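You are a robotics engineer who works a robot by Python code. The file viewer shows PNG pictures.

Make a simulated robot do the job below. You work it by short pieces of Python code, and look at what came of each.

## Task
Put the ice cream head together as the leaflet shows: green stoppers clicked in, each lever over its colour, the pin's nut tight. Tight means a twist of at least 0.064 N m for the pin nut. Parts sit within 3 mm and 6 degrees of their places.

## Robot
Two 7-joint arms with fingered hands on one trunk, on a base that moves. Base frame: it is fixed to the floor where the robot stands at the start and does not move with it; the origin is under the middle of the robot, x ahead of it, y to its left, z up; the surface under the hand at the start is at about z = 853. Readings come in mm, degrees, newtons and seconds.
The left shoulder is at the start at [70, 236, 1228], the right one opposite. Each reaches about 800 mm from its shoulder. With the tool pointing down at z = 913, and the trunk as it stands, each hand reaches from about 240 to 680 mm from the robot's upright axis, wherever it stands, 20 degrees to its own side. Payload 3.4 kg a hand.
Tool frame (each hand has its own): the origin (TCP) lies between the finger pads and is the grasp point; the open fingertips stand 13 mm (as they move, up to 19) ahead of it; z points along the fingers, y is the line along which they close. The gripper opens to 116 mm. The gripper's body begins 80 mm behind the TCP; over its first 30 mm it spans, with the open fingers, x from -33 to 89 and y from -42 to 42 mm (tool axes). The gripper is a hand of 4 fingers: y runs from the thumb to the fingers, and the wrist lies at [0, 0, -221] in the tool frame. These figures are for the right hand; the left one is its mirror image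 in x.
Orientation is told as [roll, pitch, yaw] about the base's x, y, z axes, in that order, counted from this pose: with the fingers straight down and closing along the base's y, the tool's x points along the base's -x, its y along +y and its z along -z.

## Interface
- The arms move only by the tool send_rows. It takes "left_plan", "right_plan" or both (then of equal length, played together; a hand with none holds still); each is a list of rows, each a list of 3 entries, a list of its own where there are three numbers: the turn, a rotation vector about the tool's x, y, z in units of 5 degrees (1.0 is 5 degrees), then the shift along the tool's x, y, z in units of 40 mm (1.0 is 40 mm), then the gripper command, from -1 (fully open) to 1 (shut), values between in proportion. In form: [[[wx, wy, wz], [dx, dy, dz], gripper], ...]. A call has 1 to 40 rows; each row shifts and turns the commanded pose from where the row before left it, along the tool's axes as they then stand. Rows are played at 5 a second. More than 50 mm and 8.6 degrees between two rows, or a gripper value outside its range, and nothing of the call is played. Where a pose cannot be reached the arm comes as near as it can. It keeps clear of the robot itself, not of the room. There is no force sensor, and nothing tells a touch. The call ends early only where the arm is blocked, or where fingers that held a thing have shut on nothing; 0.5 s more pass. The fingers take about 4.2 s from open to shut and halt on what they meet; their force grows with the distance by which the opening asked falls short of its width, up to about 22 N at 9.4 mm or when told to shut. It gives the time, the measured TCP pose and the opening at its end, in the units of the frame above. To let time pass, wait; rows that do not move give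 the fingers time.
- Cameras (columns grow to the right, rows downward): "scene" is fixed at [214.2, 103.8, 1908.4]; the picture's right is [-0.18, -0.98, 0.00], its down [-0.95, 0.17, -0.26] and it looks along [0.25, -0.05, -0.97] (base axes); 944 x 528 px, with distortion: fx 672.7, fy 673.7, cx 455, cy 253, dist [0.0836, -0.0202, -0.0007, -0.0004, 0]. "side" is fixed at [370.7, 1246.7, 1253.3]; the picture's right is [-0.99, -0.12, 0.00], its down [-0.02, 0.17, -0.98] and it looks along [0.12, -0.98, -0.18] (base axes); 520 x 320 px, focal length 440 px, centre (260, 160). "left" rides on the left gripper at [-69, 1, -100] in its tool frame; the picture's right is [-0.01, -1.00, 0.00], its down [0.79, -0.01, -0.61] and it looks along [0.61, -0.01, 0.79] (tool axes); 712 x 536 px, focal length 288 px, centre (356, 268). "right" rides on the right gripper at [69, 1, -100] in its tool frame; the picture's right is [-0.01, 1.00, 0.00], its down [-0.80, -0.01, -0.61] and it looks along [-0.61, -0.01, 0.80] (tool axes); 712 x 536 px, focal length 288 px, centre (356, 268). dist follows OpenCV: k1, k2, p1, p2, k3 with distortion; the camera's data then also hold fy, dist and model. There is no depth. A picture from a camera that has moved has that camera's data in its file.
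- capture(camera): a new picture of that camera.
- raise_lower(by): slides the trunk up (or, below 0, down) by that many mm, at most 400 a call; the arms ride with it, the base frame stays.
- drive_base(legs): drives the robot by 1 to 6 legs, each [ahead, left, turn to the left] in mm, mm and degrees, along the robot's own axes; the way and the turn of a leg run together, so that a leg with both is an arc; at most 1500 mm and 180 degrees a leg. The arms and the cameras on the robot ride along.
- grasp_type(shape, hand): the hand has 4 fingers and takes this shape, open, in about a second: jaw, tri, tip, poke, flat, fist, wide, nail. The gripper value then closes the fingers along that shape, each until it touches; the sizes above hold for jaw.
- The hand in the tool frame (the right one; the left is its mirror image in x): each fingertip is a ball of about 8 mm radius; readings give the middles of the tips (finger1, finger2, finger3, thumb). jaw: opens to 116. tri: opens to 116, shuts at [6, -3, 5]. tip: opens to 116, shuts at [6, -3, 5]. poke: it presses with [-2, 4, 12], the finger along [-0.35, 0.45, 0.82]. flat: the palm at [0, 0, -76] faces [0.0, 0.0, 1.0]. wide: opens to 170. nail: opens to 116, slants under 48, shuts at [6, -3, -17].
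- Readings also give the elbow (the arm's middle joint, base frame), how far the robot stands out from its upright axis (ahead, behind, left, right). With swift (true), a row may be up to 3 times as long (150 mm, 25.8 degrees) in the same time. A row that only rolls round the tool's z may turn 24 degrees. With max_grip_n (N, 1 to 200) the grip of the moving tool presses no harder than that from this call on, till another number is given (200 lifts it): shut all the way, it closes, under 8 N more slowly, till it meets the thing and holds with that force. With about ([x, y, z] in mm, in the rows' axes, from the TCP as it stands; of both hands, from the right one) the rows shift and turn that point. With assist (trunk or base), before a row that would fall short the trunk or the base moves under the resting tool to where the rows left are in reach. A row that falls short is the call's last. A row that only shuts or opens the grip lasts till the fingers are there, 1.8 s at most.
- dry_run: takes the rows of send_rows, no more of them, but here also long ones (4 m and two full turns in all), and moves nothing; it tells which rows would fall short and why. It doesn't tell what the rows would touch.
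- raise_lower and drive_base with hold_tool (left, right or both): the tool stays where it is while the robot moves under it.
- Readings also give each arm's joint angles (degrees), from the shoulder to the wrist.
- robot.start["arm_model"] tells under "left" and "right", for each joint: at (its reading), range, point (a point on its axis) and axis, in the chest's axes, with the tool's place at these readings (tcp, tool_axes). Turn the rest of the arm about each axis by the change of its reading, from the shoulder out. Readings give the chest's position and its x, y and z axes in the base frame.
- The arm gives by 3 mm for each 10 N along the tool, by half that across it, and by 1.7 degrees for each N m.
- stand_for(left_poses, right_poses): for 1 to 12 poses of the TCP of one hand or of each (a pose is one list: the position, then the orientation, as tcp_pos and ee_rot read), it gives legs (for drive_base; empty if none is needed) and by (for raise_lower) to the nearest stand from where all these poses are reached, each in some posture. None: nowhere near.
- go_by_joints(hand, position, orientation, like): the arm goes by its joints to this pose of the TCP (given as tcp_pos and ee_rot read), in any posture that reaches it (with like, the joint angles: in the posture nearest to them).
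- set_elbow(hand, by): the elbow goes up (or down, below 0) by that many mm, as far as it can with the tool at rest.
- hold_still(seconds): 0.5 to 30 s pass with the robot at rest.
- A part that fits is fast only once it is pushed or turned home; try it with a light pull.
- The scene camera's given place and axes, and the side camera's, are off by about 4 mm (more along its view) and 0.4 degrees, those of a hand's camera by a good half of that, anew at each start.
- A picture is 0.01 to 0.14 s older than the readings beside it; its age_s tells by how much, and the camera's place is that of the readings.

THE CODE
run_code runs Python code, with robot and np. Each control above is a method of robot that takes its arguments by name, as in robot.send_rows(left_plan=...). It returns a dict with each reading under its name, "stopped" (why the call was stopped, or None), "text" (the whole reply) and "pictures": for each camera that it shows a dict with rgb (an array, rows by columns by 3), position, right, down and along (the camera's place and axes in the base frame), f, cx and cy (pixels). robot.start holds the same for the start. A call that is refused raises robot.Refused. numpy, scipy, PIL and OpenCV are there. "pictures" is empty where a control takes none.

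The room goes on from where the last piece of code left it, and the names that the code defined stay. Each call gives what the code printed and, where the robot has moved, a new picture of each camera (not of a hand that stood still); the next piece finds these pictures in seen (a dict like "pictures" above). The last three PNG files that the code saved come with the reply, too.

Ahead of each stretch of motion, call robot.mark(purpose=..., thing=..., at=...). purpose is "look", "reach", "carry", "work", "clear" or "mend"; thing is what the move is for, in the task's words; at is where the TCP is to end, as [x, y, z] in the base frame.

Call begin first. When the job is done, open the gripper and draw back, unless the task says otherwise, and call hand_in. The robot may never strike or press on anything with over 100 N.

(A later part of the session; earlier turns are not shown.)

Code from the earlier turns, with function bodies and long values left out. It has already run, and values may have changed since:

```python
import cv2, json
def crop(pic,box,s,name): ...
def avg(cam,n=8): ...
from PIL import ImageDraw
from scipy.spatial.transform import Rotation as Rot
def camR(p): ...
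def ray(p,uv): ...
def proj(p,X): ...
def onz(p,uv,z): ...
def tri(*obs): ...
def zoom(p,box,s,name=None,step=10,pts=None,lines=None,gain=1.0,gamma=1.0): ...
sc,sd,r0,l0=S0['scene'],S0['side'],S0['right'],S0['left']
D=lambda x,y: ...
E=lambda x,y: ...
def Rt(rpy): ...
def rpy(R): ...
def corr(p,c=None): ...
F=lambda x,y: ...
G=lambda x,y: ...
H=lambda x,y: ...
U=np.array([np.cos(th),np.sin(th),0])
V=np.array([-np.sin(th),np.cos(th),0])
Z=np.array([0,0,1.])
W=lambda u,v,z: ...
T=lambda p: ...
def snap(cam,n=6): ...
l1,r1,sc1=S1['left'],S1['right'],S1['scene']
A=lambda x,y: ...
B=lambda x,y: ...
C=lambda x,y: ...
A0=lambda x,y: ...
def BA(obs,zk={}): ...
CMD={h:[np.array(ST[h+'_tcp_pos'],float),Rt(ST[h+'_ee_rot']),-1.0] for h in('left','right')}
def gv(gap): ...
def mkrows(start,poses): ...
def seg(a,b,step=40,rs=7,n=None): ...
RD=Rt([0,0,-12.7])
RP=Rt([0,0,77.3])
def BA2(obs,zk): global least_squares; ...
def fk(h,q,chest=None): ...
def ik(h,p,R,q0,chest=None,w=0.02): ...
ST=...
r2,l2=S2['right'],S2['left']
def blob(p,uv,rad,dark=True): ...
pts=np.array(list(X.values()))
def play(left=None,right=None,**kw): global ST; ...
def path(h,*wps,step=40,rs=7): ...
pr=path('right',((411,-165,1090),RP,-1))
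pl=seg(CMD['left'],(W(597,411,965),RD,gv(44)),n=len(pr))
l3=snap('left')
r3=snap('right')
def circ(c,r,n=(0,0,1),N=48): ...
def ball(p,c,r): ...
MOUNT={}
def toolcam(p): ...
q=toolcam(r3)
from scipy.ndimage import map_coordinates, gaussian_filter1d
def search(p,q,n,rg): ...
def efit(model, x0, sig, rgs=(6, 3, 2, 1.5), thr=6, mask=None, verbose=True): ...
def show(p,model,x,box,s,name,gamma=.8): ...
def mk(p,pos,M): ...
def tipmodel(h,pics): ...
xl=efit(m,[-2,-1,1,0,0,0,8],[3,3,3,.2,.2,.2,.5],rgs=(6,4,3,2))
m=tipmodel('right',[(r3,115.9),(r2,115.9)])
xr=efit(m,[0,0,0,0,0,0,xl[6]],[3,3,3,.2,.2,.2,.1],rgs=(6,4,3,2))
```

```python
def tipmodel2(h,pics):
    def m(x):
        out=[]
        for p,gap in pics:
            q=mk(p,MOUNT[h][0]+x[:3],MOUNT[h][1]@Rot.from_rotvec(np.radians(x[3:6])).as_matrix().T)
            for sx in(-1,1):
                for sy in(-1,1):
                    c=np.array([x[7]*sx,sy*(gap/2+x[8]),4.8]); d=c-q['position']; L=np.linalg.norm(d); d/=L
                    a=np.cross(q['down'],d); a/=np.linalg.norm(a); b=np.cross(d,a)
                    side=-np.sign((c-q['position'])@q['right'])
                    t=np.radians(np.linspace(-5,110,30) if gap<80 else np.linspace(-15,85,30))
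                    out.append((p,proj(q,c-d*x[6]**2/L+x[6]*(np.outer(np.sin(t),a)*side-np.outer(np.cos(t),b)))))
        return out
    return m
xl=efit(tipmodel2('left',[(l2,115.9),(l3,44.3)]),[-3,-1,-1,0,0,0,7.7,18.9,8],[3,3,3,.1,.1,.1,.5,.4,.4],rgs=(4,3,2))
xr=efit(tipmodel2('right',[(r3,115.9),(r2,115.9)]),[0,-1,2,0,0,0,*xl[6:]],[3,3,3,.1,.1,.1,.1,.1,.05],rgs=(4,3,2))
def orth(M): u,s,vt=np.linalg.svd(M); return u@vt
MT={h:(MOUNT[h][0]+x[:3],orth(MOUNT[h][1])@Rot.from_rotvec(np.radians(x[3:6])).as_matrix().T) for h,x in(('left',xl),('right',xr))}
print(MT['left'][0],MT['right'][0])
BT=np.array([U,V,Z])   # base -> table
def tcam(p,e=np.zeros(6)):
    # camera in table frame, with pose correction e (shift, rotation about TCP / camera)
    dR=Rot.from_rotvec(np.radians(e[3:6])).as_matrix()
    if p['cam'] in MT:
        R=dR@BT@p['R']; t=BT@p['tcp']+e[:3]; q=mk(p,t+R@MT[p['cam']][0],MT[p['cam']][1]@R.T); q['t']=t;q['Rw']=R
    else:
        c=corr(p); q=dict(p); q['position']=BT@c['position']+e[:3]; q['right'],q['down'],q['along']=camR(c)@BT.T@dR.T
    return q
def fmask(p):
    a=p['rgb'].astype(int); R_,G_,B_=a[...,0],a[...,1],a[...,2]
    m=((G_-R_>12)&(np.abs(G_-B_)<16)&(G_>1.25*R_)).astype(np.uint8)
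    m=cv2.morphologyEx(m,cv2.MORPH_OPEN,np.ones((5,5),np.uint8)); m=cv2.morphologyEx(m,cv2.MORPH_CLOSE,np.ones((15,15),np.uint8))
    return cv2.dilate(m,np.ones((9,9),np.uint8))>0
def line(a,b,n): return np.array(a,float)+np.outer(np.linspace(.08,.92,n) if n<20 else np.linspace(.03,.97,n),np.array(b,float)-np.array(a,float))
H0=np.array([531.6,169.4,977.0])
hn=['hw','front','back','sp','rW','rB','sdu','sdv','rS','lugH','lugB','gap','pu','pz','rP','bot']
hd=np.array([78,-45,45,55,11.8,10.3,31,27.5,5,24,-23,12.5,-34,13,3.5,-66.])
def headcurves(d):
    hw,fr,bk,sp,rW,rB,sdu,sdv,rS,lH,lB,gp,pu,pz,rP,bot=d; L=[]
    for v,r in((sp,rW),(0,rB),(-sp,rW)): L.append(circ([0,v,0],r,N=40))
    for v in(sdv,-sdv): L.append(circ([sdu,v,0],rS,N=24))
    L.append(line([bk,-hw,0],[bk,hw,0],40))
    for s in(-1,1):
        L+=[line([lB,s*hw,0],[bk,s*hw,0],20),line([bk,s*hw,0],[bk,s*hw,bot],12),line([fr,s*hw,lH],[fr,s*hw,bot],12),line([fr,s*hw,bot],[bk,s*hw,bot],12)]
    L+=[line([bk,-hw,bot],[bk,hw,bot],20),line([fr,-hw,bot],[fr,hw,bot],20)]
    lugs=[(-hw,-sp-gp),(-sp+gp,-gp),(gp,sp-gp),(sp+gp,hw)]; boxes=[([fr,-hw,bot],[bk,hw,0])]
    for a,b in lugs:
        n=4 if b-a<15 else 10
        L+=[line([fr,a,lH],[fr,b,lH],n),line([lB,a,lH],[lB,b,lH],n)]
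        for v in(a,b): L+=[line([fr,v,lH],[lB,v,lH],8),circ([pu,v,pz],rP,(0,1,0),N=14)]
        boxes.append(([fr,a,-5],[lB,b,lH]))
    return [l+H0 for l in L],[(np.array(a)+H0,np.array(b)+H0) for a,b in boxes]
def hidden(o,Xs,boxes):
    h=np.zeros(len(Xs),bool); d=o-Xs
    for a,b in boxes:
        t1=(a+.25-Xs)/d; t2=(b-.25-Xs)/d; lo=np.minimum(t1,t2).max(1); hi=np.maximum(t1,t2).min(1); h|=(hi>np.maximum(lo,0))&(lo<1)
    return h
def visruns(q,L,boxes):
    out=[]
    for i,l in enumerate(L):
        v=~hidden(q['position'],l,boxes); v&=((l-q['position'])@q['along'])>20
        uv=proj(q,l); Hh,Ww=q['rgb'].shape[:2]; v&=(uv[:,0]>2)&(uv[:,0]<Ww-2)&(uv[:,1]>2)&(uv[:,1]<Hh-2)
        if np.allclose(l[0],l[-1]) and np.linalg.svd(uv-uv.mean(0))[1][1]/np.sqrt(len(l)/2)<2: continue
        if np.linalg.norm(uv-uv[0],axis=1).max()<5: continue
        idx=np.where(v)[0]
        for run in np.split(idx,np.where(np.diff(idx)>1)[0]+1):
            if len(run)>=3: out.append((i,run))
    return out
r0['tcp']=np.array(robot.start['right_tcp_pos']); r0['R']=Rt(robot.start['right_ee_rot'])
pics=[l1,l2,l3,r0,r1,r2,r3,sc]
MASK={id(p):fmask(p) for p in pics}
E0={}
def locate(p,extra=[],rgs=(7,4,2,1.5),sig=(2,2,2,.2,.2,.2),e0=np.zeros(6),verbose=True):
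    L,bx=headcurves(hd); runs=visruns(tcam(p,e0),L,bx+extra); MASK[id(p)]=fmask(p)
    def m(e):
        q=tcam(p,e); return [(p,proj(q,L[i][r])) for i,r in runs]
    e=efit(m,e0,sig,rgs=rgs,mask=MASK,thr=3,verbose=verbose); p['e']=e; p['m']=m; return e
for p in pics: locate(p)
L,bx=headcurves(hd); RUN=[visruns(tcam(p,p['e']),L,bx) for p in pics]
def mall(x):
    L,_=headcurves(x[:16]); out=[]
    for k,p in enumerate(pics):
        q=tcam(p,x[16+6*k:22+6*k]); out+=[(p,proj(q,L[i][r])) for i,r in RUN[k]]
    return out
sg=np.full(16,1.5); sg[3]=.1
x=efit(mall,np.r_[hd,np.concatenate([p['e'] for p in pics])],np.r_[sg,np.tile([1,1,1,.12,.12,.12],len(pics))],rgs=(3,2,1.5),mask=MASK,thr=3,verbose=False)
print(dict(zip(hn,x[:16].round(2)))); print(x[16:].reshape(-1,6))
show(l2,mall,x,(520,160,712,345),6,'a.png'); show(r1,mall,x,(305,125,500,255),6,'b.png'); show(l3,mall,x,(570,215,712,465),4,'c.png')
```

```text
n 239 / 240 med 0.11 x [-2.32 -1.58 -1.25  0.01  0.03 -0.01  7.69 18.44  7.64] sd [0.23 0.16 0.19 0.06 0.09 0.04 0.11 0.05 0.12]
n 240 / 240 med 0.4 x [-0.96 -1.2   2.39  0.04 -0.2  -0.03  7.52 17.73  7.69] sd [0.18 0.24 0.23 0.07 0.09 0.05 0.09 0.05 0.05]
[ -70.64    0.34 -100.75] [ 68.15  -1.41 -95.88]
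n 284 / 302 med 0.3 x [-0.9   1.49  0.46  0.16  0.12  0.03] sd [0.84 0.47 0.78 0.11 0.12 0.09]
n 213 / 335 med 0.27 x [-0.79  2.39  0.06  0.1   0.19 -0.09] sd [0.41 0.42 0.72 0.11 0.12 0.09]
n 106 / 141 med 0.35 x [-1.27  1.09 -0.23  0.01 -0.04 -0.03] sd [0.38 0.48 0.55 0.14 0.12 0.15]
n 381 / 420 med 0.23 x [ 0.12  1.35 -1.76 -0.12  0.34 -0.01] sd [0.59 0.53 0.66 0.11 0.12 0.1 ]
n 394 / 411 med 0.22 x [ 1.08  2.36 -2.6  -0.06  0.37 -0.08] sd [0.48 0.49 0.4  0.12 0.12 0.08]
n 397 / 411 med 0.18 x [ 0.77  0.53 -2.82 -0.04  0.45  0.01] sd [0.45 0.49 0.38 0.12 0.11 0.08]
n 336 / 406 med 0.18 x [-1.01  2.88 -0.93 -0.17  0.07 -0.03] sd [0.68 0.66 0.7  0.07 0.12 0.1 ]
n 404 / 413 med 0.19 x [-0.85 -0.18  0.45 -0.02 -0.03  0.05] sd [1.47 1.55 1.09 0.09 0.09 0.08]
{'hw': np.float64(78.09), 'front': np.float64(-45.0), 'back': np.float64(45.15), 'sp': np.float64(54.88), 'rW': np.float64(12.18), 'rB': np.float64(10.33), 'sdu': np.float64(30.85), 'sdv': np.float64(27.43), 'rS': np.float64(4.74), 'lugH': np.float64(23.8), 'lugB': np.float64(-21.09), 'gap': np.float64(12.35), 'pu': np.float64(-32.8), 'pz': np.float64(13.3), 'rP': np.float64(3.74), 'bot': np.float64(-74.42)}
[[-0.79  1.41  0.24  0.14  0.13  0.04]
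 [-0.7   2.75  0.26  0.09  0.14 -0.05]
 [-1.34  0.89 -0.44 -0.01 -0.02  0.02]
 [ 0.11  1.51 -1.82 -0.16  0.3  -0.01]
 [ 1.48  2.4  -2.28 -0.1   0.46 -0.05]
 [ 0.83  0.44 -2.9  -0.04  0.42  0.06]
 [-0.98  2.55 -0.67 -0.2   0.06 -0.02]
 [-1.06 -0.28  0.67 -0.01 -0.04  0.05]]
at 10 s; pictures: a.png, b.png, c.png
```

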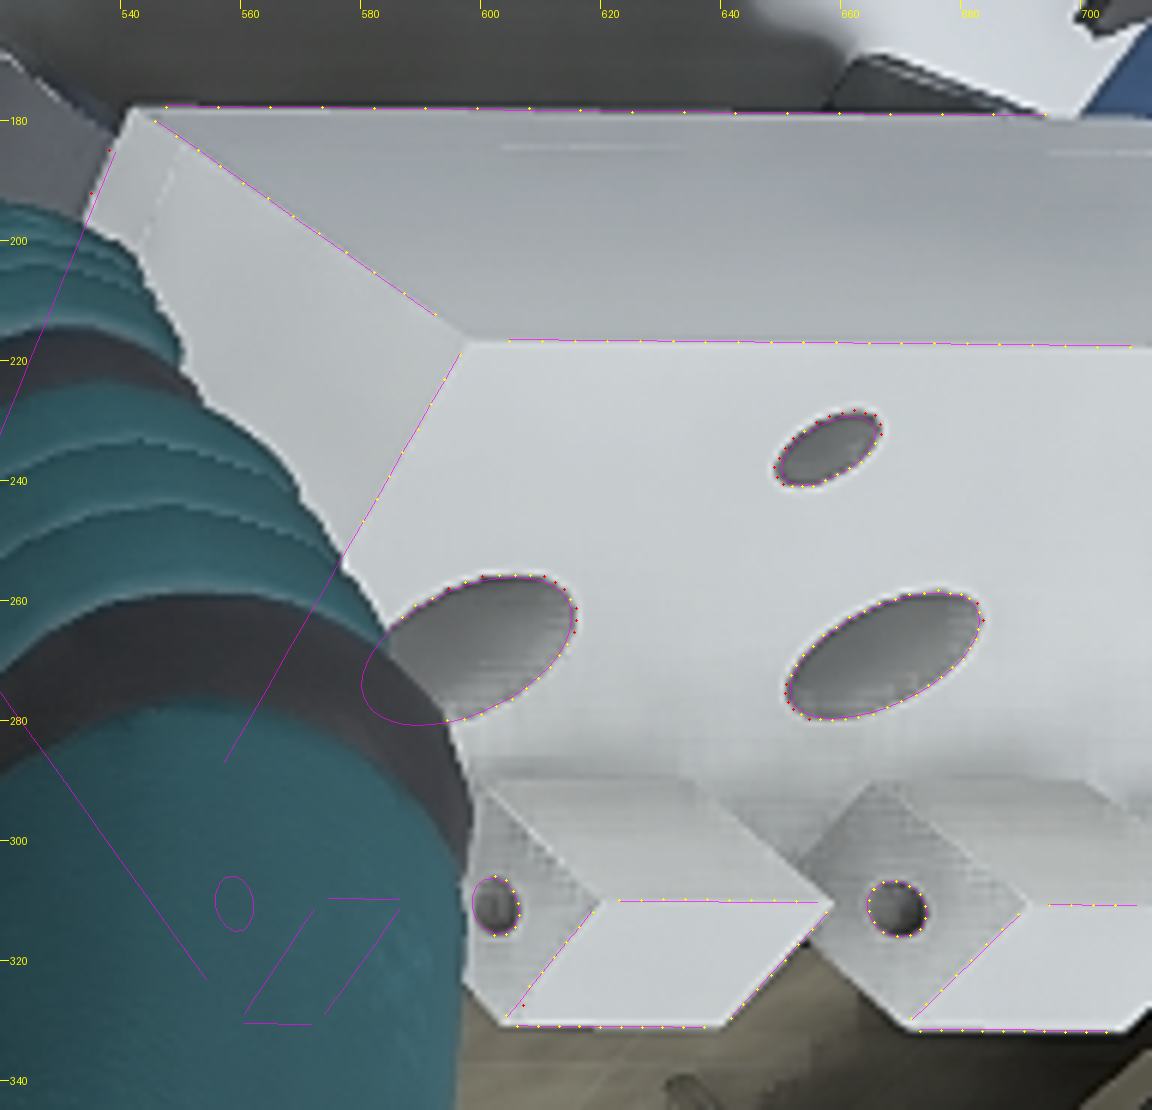

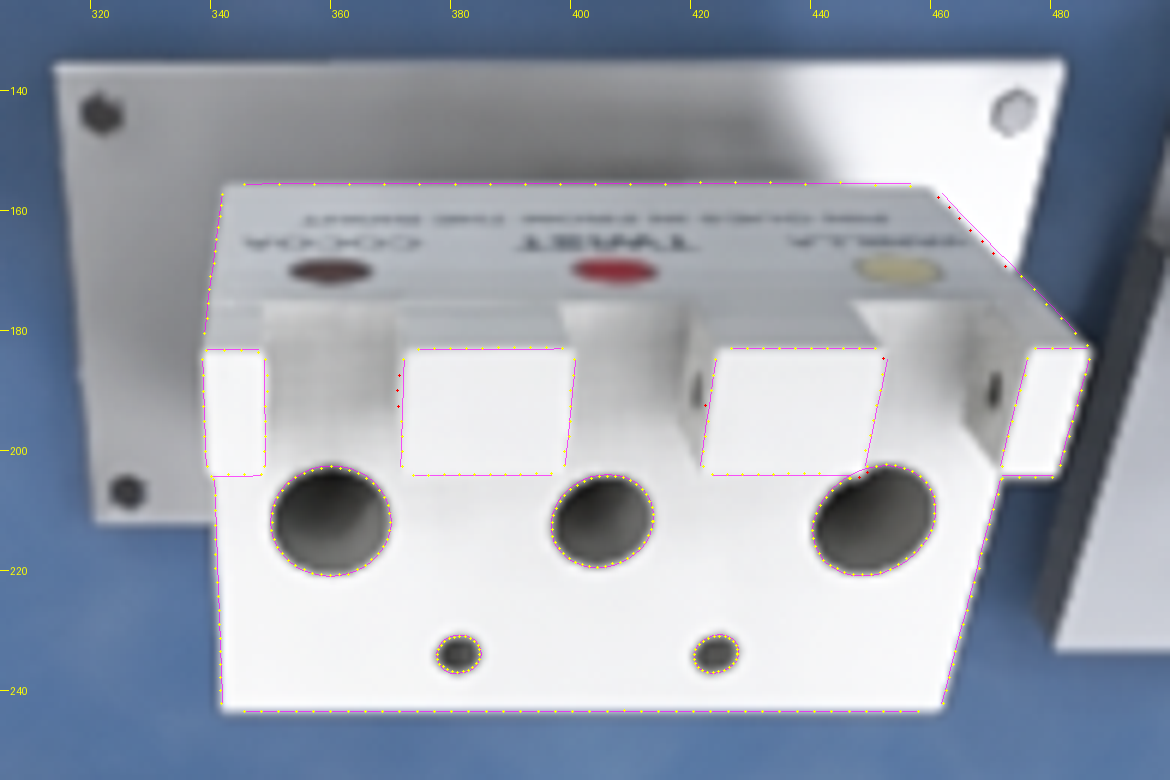

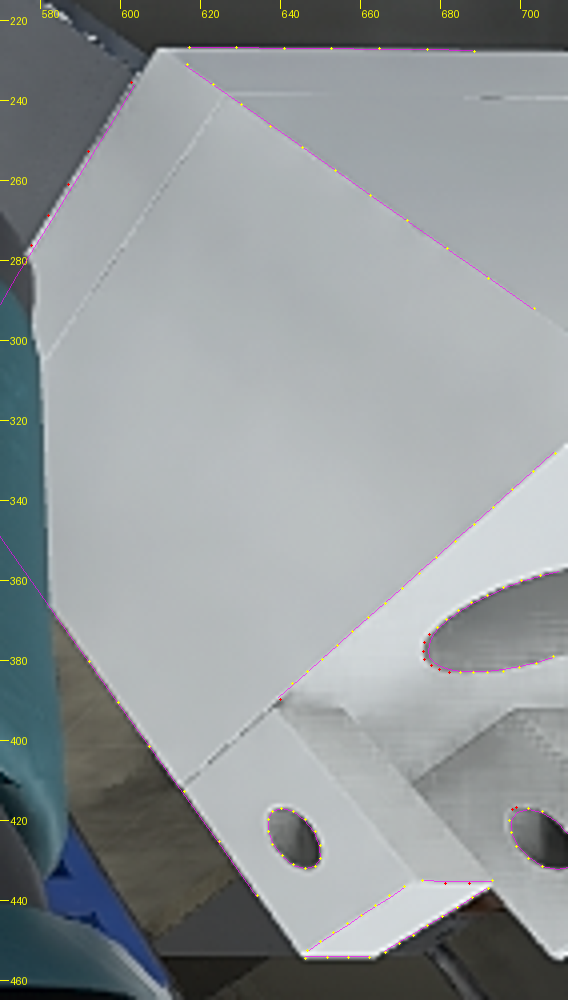

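```python
hd=np.array([78,-45,45,55,12.35,10.5,31,27.5,5,24,-21,12.5,-33,13.3,3.75,-74.7])
for k,p in enumerate(pics): p['e']=x[16+6*k:22+6*k]
from scipy.spatial import ConvexHull
def hullpts(uv,N=60):
    h=ConvexHull(uv); c=uv.mean(0); S=np.linalg.cholesky(np.cov(uv.T)); t=np.linspace(0,2*np.pi,N+1); d=np.c_[np.cos(t),np.sin(t)]@S.T
    den=d@h.equations[:,:2].T; num=-(h.equations[:,:2]@c+h.equations[:,2])
    return c+d*np.where(den>1e-9,num/np.maximum(den,1e-9),1e9).min(1)[:,None]
def revsil(q,top,ax,prof,N=60):
    ax=np.array(ax,float); ax/=np.linalg.norm(ax)
    return hullpts(proj(q,np.vstack([circ(np.array(top)-ax*h,r,ax,N=64)[:-1] for h,r in prof])),N)
tn=['su','sv','sz','srt','sr','sch','srb','tz','pu','pv','pz','prW','prB','tb','tf','tl','tr','yaw']
t0=np.array([601.5,409.3,895.5,7,8.2,2,7.5,875,537,409.3,943,11.3,9.5,622,511.6,499,319.4,0])
def traycurves(t,q):
    su,sv,sz,srt,sr,sch,srb,tz,pu,pv,pz,prW,prB,tb,tf,tl_,tr,yaw=t; k=-np.radians(yaw); out=[]
    for dv in(0,60): out.append(revsil(q,[su+k*dv,sv+dv,sz],Z,[(0,srt),(sch,sr),(sz-tz,srb)],40))
    for dv,r in((60,prW),(0,prW),(-60,prB)): out.append(proj(q,circ([pu+k*dv,pv+dv,pz-.7],r,N=48)[0:25]))
    P_=lambda u,v:[u+k*(v-409),v,tz]
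    out+=[proj(q,line(P_(tb,tl_),P_(tb,tr),30)),proj(q,line(P_(tb,tl_),P_(tf,tl_),20)),proj(q,line(P_(tb,tr),P_(tf,tr),20)),proj(q,line(P_(tf,tl_),P_(tf,tr),30))]
    return out
lp=[l1,l2,l3]; HL,HB=headcurves(hd)
def mt(x):
    out=[]
    for k,p in enumerate(lp):
        q=tcam(p,x[18+6*k:24+6*k]); out+=[(p,proj(q,HL[i][r])) for i,r in RUN[k]]+[(p,c) for c in traycurves(x[:18],q)]
    return out
sg=np.full(18,1.5); sg[-1]=.2
xt=efit(mt,np.r_[t0,np.concatenate([p['e'] for p in lp])],np.r_[sg,np.tile([1,1,1,.12,.12,.12],3)],rgs=(4,3,2,1.5),mask=MASK,thr=3,verbose=False)
print(dict(zip(tn,xt[:18].round(2).tolist()))); print(xt[18:].reshape(-1,6)); print(efit.sd)
show(l2,mt,xt,(250,100,480,270),5,'a.png'); show(l3,mt,xt,(200,120,520,340),4,'b.png')
```

```text
{'su': 601.74, 'sv': 409.56, 'sz': 895.47, 'srt': 6.98, 'sr': 8.48, 'sch': 2.07, 'srb': 8.28, 'tz': 875.17, 'pu': 536.82, 'pv': 409.87, 'pz': 943.66, 'prW': 12.04, 'prB': 10.29, 'tb': 621.66, 'tf': 511.59, 'tl': 499.92, 'tr': 319.5, 'yaw': -0.0}
[[-1.02  1.55  0.46  0.14  0.18  0.11]
 [-1.07  2.65 -0.2  -0.01  0.1  -0.02]
 [-1.27  1.08 -0.34 -0.    0.02  0.01]]
[0.16 0.17 1.08 1.48 0.08 1.07 0.07 0.37 0.22 0.15 0.24 0.11 0.13 0.16 0.22 0.22 0.23 0.06 0.46 0.31 0.37 0.06 0.07 0.05 0.22 0.18 0.22 0.05 0.06 0.04 0.17
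 0.15 0.2  0.06 0.07 0.05]
at 10 s; pictures: a.png, b.png
```

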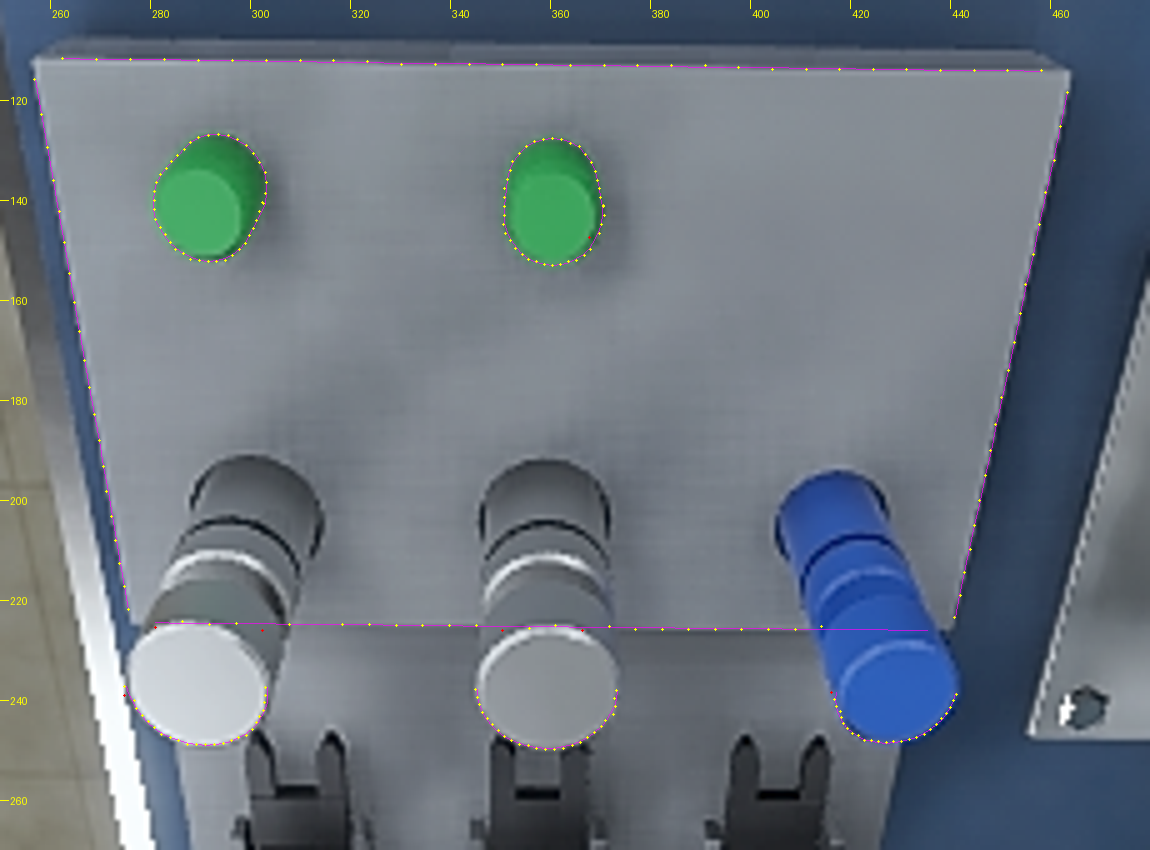

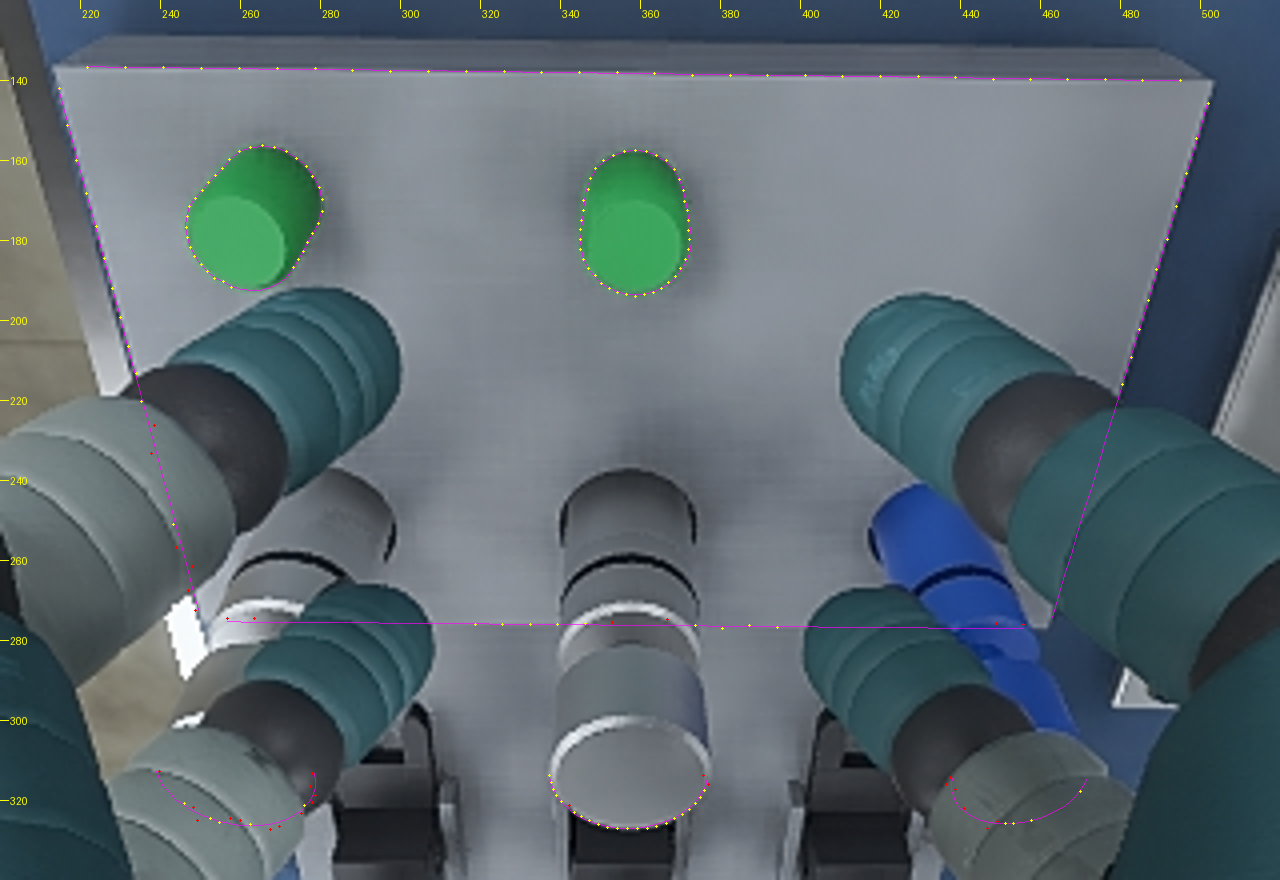

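```python
TR=xt[:18].copy()
PIN={'left':np.array([-18.44,0,4.8]),'right':np.array([17.8,0,4.8])}
OFF={'left':np.array([-1.3,1.0,0.4]),'right':np.array([-1.8,0.7,-2.5])}
RG=Rt([0,15,-12.7])
def at(h,P,R): return tuple(np.array(P,float)-BT@R@PIN[h]-OFF[h])
def pinch(p): q=tcam(p,p['e']); return q['t']+q['Rw']@PIN[p['cam']]
def report(p):
    q=tcam(p,p['e']); off=q['t']-T(CMD[p['cam']][0]); print('pinch',pinch(p),'rpy',rpy(q['Rw']),'true-cmd pinch',pinch(p)-T(CMD[p['cam']][0]+CMD[p['cam']][1]@PIN[p['cam']]))
def loctray(p,use,head=True,rgs=(6,3,2,1.5)):
    runs=visruns(tcam(p),HL,HB) if head else []; MASK[id(p)]=fmask(p)
    def m(e):
        q=tcam(p,e); tc=traycurves(TR,q); return [(p,proj(q,HL[i][r])) for i,r in runs]+[(p,tc[i]) for i in use]
    p['e']=efit(m,[-1,1.5,0,0,0,0],(1,1,1,.15,.15,.15),rgs=rgs,mask=MASK,thr=3); p['m']=m; report(p)
play(left=path('left',(at('left',(603,409.6,915),RG),RG,gv(30),15),(at('left',(601.7,409.6,887.8),RG),RG,gv(30),10)))
p=snap('left'); loctray(p,[0,1,5,6,7]); show(p,p['m'],p['e'],(150,100,570,330),3,'a.png')
```

```text
left cmd [586.43 408.6  896.81] read [587.91 408.34 897.5 ] [-0.1, 15.0, -12.7] gap 29.5 tips [[-20.0, 23.6, 5.7], [19.9, 23.2, 5.3], [20.0, -22.5, 4.4], [-18.7, -22.2, 5.1]] q [85.6, 41.3, -104.7, 76.0, -80.5, 84.4, -57.2]
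stopped: None t 11.8
>> left joints allow a turn about the tool's z of: [110.0, -230.0]
n 163 / 190 med 0.19 x [-1.73  2.06 -0.64 -0.04  0.1   0.06] sd [0.05 0.05 0.06 0.04 0.08 0.04]
pinch [602.73 410.4  887.42] rpy [-0.15 15.1   0.05] true-cmd pinch [-0.27  1.8   0.02]
at 12 s; pictures: scene, left, side, a.png
```

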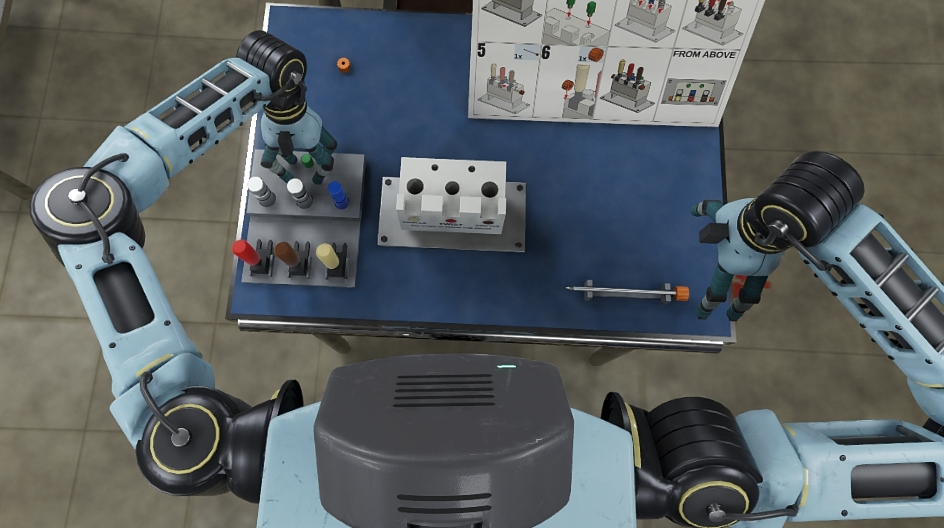

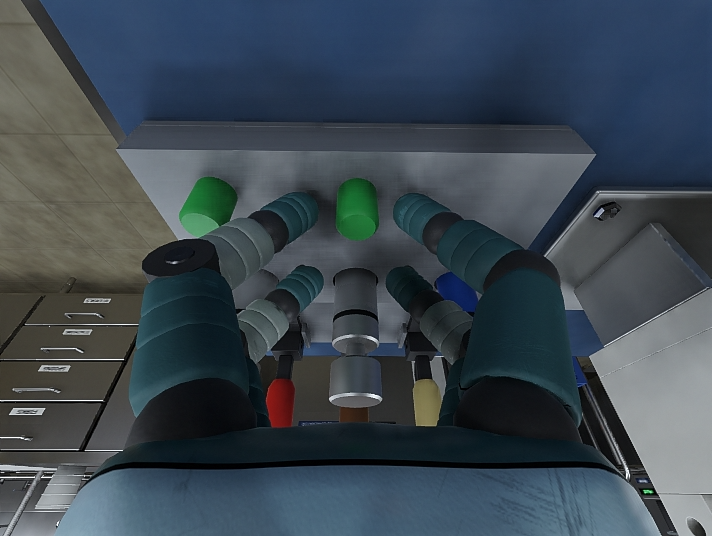

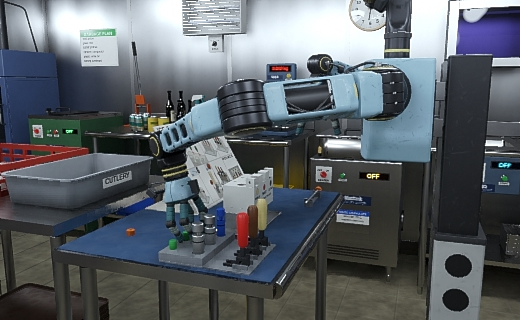

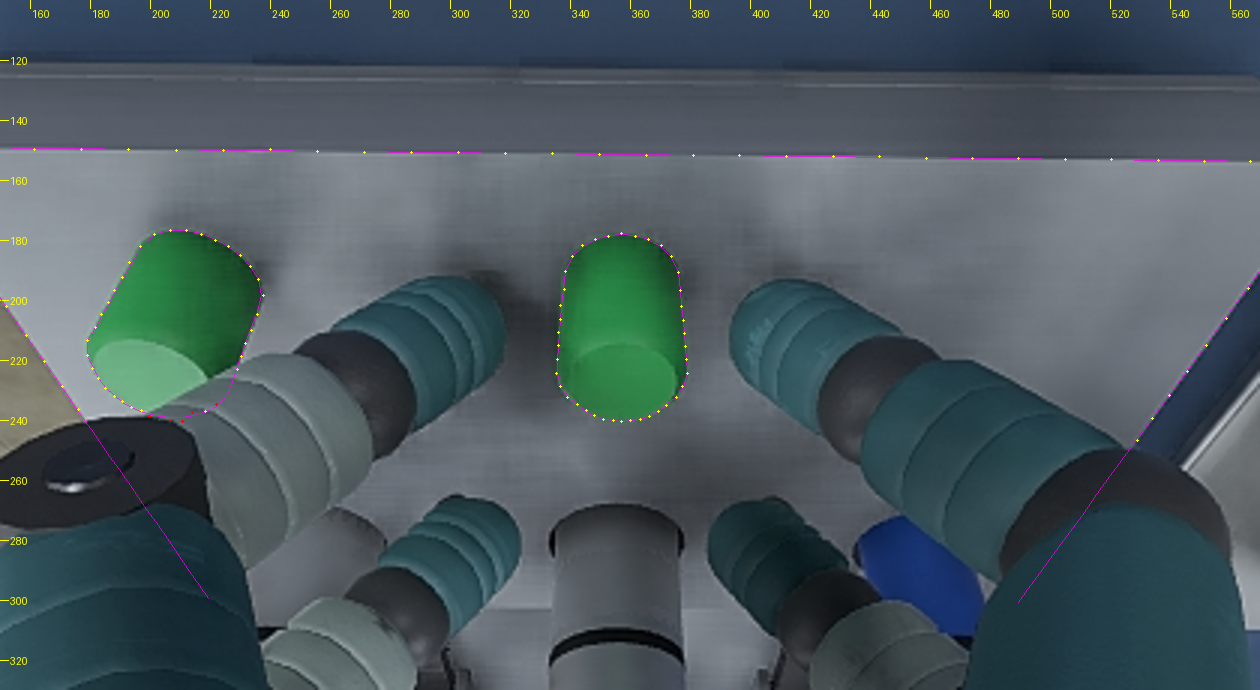

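```python
l4=p
OFF['left']=np.array([-0.3,1.8,0.0])
pl=path('left',(at('left',(601.7,409.6,887.8),RG),RG,gv(24)))
pl+=[(pl[-1][0],RG,1.0)]*2
play(left=pl)
p=snap('left'); loctray(p,[1,5,6,7]); show(p,p['m'],p['e'],(250,150,470,310),5,'a.png')
```

```text
left cmd [585.43 407.8  897.21] read [586.22 406.73 896.7 ] [-0.1, 14.9, -12.7] gap 9.5 tips [[-19.1, 14.2, 3.5], [18.4, 5.9, 4.6], [19.1, -4.8, 4.9], [-18.9, -12.8, 4.0]] q [85.7, 41.4, -104.7, 76.5, -80.5, 84.4, -56.8]
stopped: None t 14.3
>> left joints allow a turn about the tool's z of: [110.0, -230.0]
n 127 / 144 med 0.19 x [-1.58  2.67  0.21 -0.07  0.13  0.11] sd [0.06 0.08 0.08 0.05 0.08 0.05]
pinch [601.21 409.41 887.5 ] rpy [-0.17 15.03  0.09] true-cmd pinch [-0.79  1.61 -0.3 ]
at 14 s; pictures: scene, left, side, a.png
```

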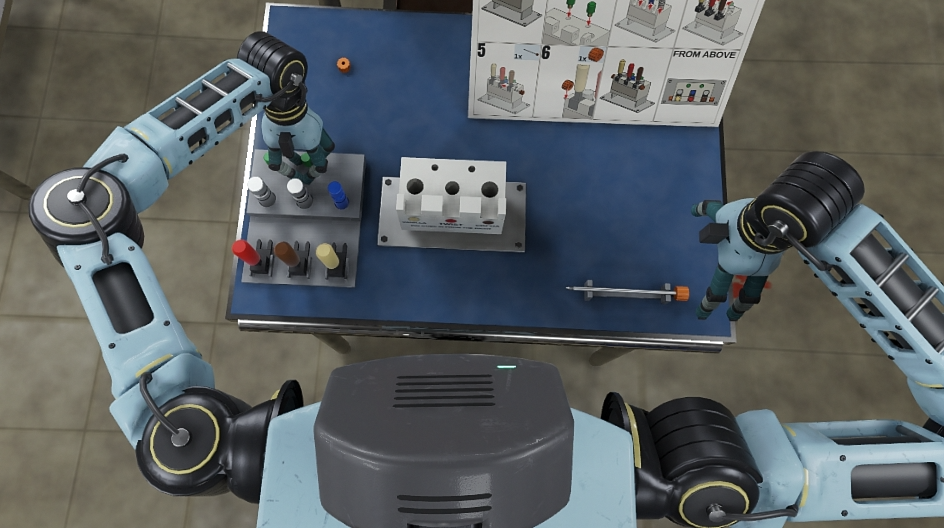

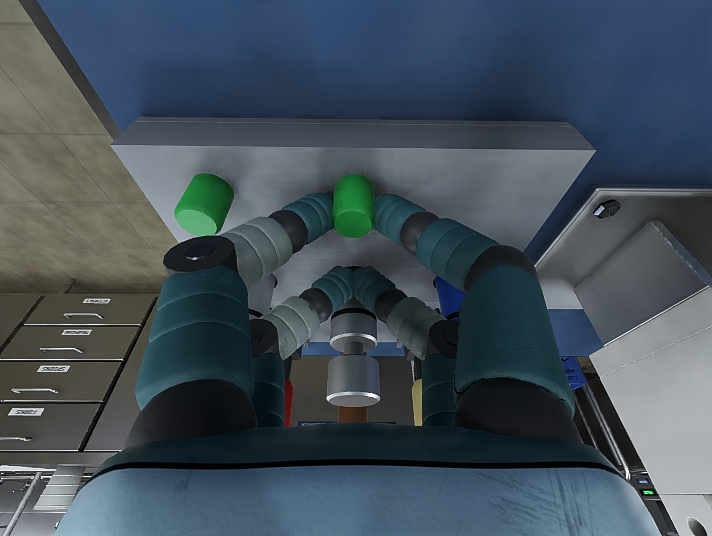

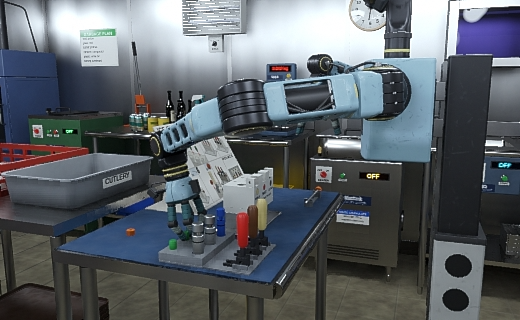

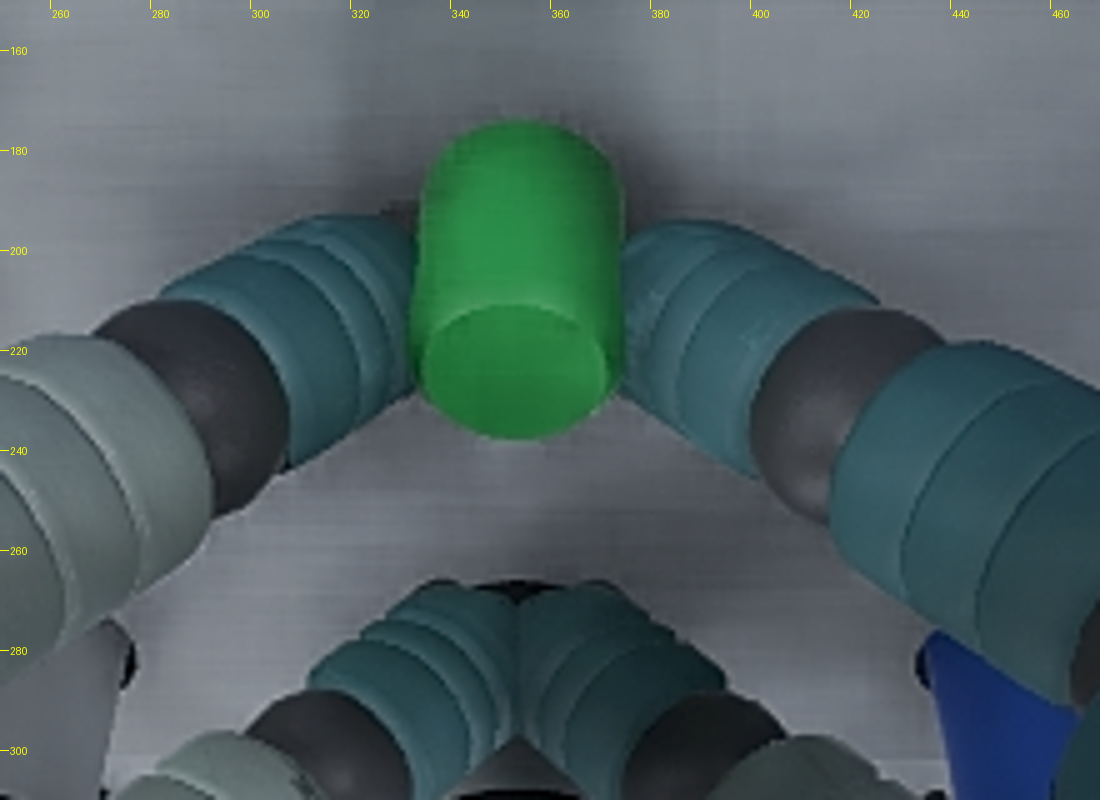

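```python
l5=p
def flow(h,wps,R=None,g=None,v0=8,v1=8,vmax=42,acc=9,rf=(0,1),g0=0.0,rs=7):
    # smooth way of the pinch point through rounded corners; R turned over fraction rf of the way
    a=CMD[h]; R1=a[1] if R is None else R; g=a[2] if g is None else g
    P=np.vstack([T(a[0]+a[1]@PIN[h])+OFF[h],np.array(wps,float)])
    for _ in range(4):
        if len(P)>2:
            Q=[P[0]]
            for i in range(len(P)-1):
                if i>0: Q.append(.75*P[i]+.25*P[i+1])
                if i<len(P)-2: Q.append(.25*P[i]+.75*P[i+1])
            P=np.array(Q+[P[-1]])
    s=np.r_[0,np.cumsum(np.linalg.norm(np.diff(P,axis=0),axis=1))]; L=s[-1]
    w=Rot.from_matrix(a[1].T@R1).as_rotvec(); ang=np.degrees(np.linalg.norm(w))
    if ang>.1: vmax=min(vmax,rs/ang*L*(rf[1]-rf[0]))
    ss=[0.]
    while ss[-1]<L-1e-6: ss.append(ss[-1]+min(vmax,np.sqrt(v0**2+2*acc*ss[-1]),max(v1,np.sqrt(v1**2+2*acc*(L-ss[-1]))-acc)))
    ss=np.array(ss[1:])*L/ss[-1]; out=[]
    for t in ss:
        f=np.clip((t/L-rf[0])/(rf[1]-rf[0]),0,1); Q=a[1]@Rot.from_rotvec(w*f).as_matrix()
        out.append((W(*at(h,[np.interp(t,s,P[:,i]) for i in range(3)],Q)),Q,g if t/L>=g0 else a[2]))
    return out
def mark(purpose,thing,h,P,R): robot.mark(purpose=purpose,thing=thing,at=[float(v) for v in W(*at(h,P,R))])
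mark('carry','green stopper','left',(562.6,141.9,989),RG)
pl=flow('left',[(601.7,409.6,950),(590,350,1035),(562.4,141.9,1040),(562.4,141.9,1012)]); print(len(pl))
play(left=pl)
p=snap('left'); locate(p,e0=np.array([-1.3,2,0,0,.1,0])); report(p); show(p,p['m'],p['e'],(100,100,560,340),3,'a.png')
zoom(p,(300,140,410,250),9,'b.png'); zoom(snap('side'),(215,140,285,200),14,'c.png')
```

```text
15
left cmd [ 546.13  140.1  1021.41] read [ 545.59  139.46 1020.8 ] [-0.1, 15.1, -12.7] gap 9.5 tips [[-19.1, 14.2, 3.5], [18.7, 5.2, 3.7], [18.8, -3.7, 2.8], [-18.6, -12.1, 2.8]] q [96.2, 7.7, -97.2, 72.1, -68.8, 92.5, -26.9]
stopped: None t 18.5
>> left joints allow a turn about the tool's z of: [140.0, -220.0]
n 257 / 432 med 0.24 x [-0.65  1.34  0.28 -0.01  0.08  0.05] sd [0.08 0.11 0.09 0.07 0.05 0.05]
pinch [ 561.48  140.8  1011.62] rpy [-0.11 15.18  0.05] true-cmd pinch [-1.22  0.7  -0.38]
at 18 s; pictures: scene, left, side, a.png, b.png, c.png
```

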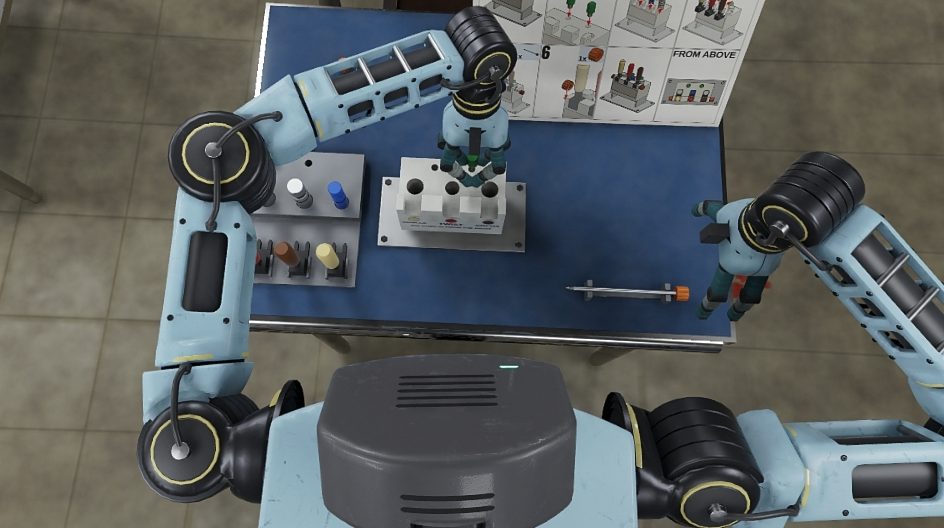

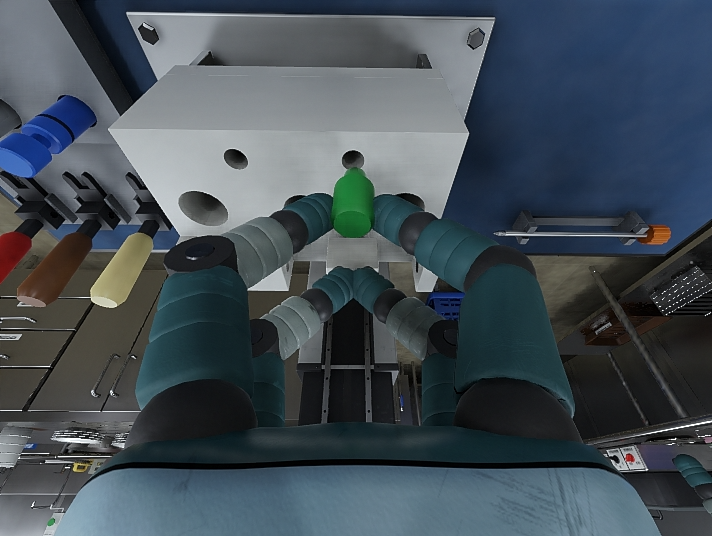

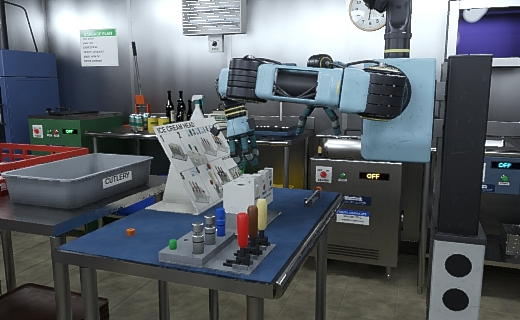

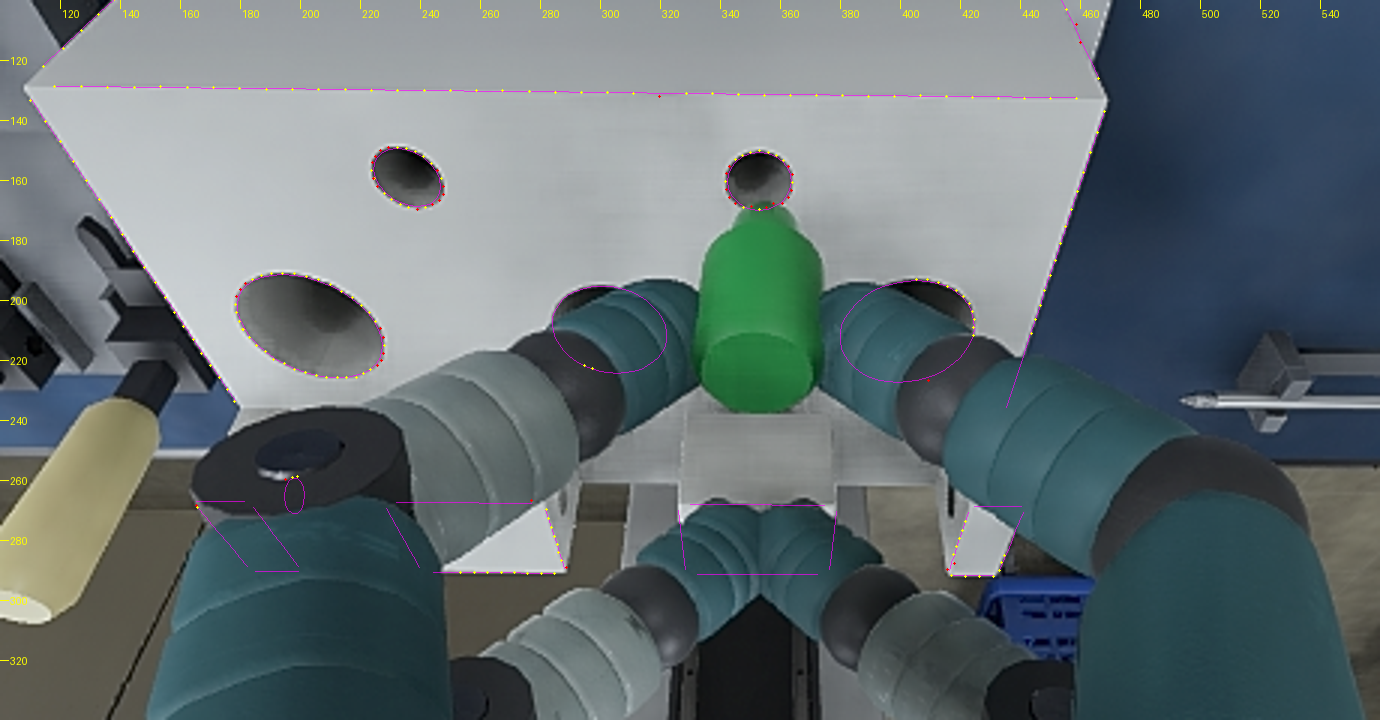

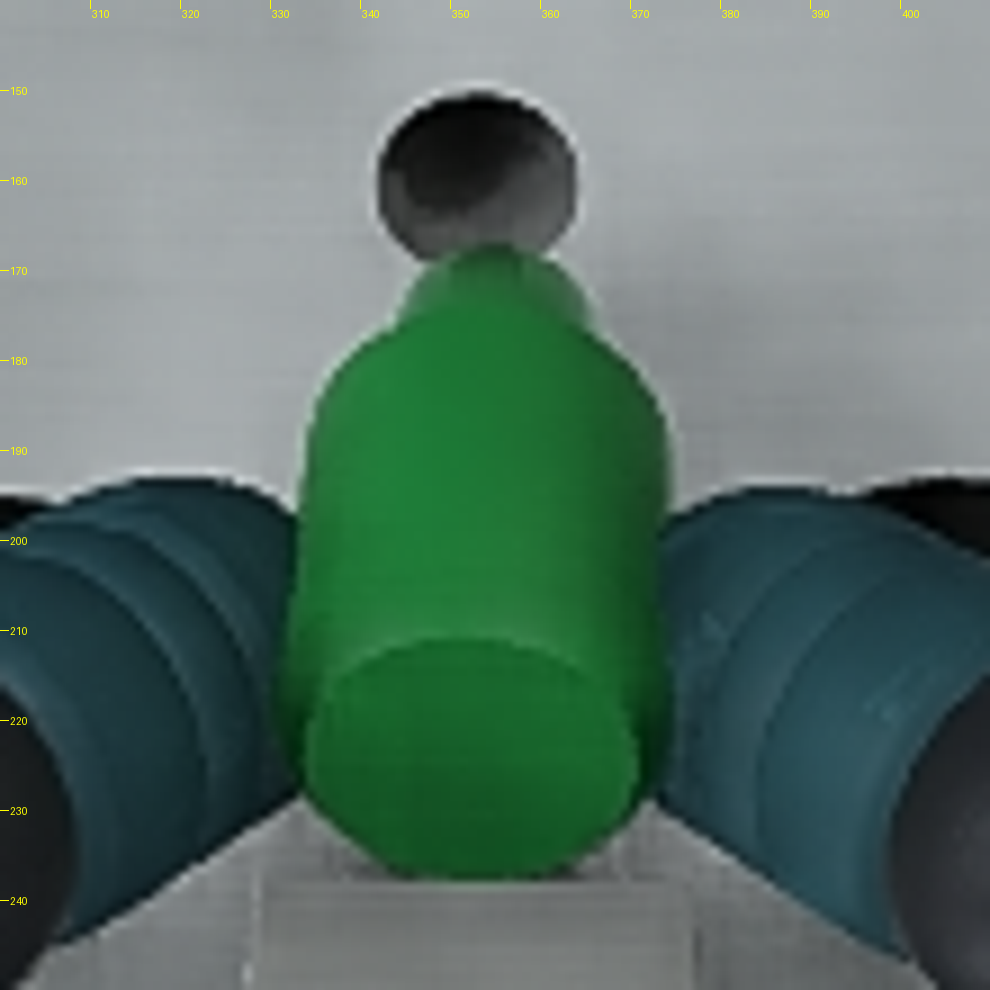

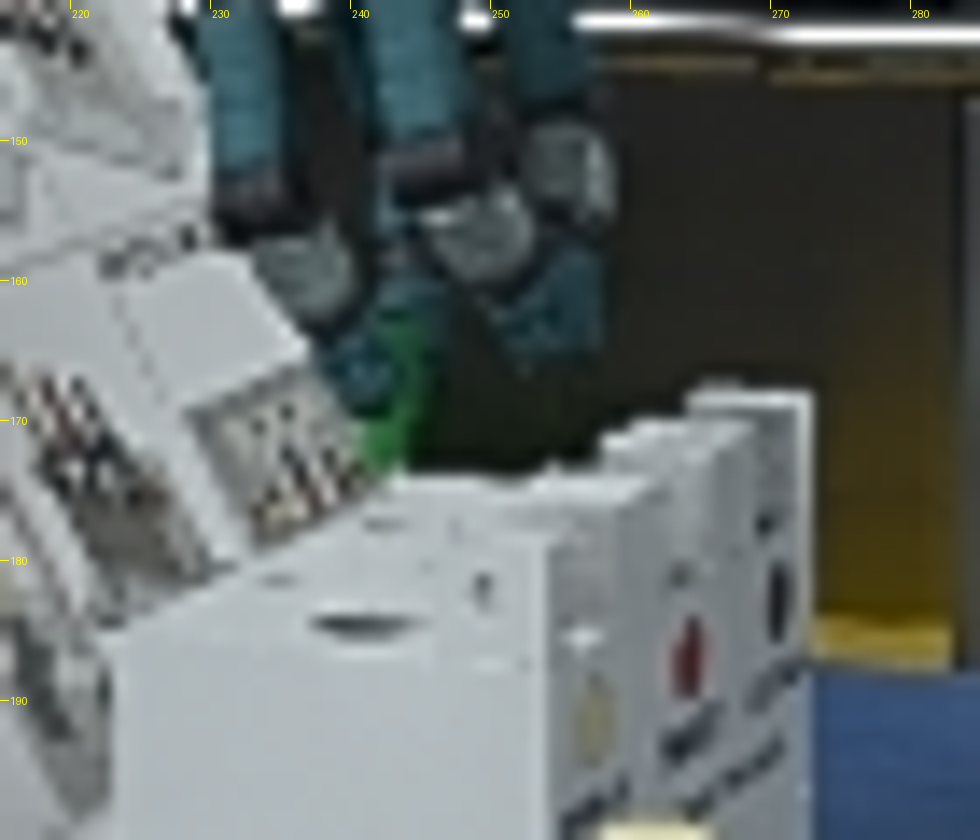

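```python
l6=p
def axis(tu,tv): a=np.array([np.tan(np.radians(tu)),np.tan(np.radians(tv)),1.]); return a/np.linalg.norm(a)
def arc(c,r,ax,a0,a1,N=20):
    e1=np.array([1.,0,0]); e1=e1-ax*(e1@ax); e1/=np.linalg.norm(e1); e2=np.cross(ax,e1); t=np.radians(np.linspace(a0,a1,N))
    return c+r*(np.outer(np.cos(t),e1)+np.outer(np.sin(t),e2))
def fitstop(p,shank=True,x0=(.4,.3,8,0,0,12,4.8),sig=(1,1,.5,3,3,3,.5),name='b.png',P=None):
    q=tcam(p,p['e']); P=pinch(p) if P is None else np.array(P,float)
    def m(x):
        ax=axis(x[3],x[4]); top=P+[x[0],x[1],0]+ax*x[2]
        out=[(p,revsil(q,top,ax,[(0,7.0),(2.07,8.48),(20.3,8.28)],70)),(p,proj(q,arc(top,7.0,ax,-100,100,30)))]
        if shank: out.append((p,proj(q,arc(top-ax*(20.3+x[5]),x[6],ax,-70,70,16))))
        return out
    x=efit(m,x0,sig,rgs=(4,2,1.5,1.5),thr=2); ax=axis(x[3],x[4]); top=P+[x[0],x[1],0]+ax*x[2]
    print('top',top,'shoulder',top-ax*20.3,'end',top-ax*(20.3+x[5]))
    c=proj(q,top-ax*12).astype(int); show(p,m,x,(c[0]-55,c[1]-55,c[0]+55,c[1]+55),7,name); return x
fitstop(l5,False,name='a.png'); fitstop(l6);
```

```text
n 101 / 101 med 0.19 x [ 1.2   0.68  8.62 -0.5   1.39 12.    4.8 ] sd [0.21 0.04 0.24 0.35 0.33 3.   0.5 ]
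top [602.33 410.3  896.11] shoulder [602.51 409.81 875.82] end [602.62 409.52 863.82]
n 114 / 117 med 0.26 x [ 1.45  0.78  8.8  -0.47  1.91  9.88  4.68] sd [0.23 0.04 0.27 0.37 0.23 0.53 0.23]
top [ 562.86  141.87 1020.41] shoulder [ 563.02  141.2  1000.12] end [563.1  140.87 990.25]
at 18 s; pictures: a.png, b.png
```

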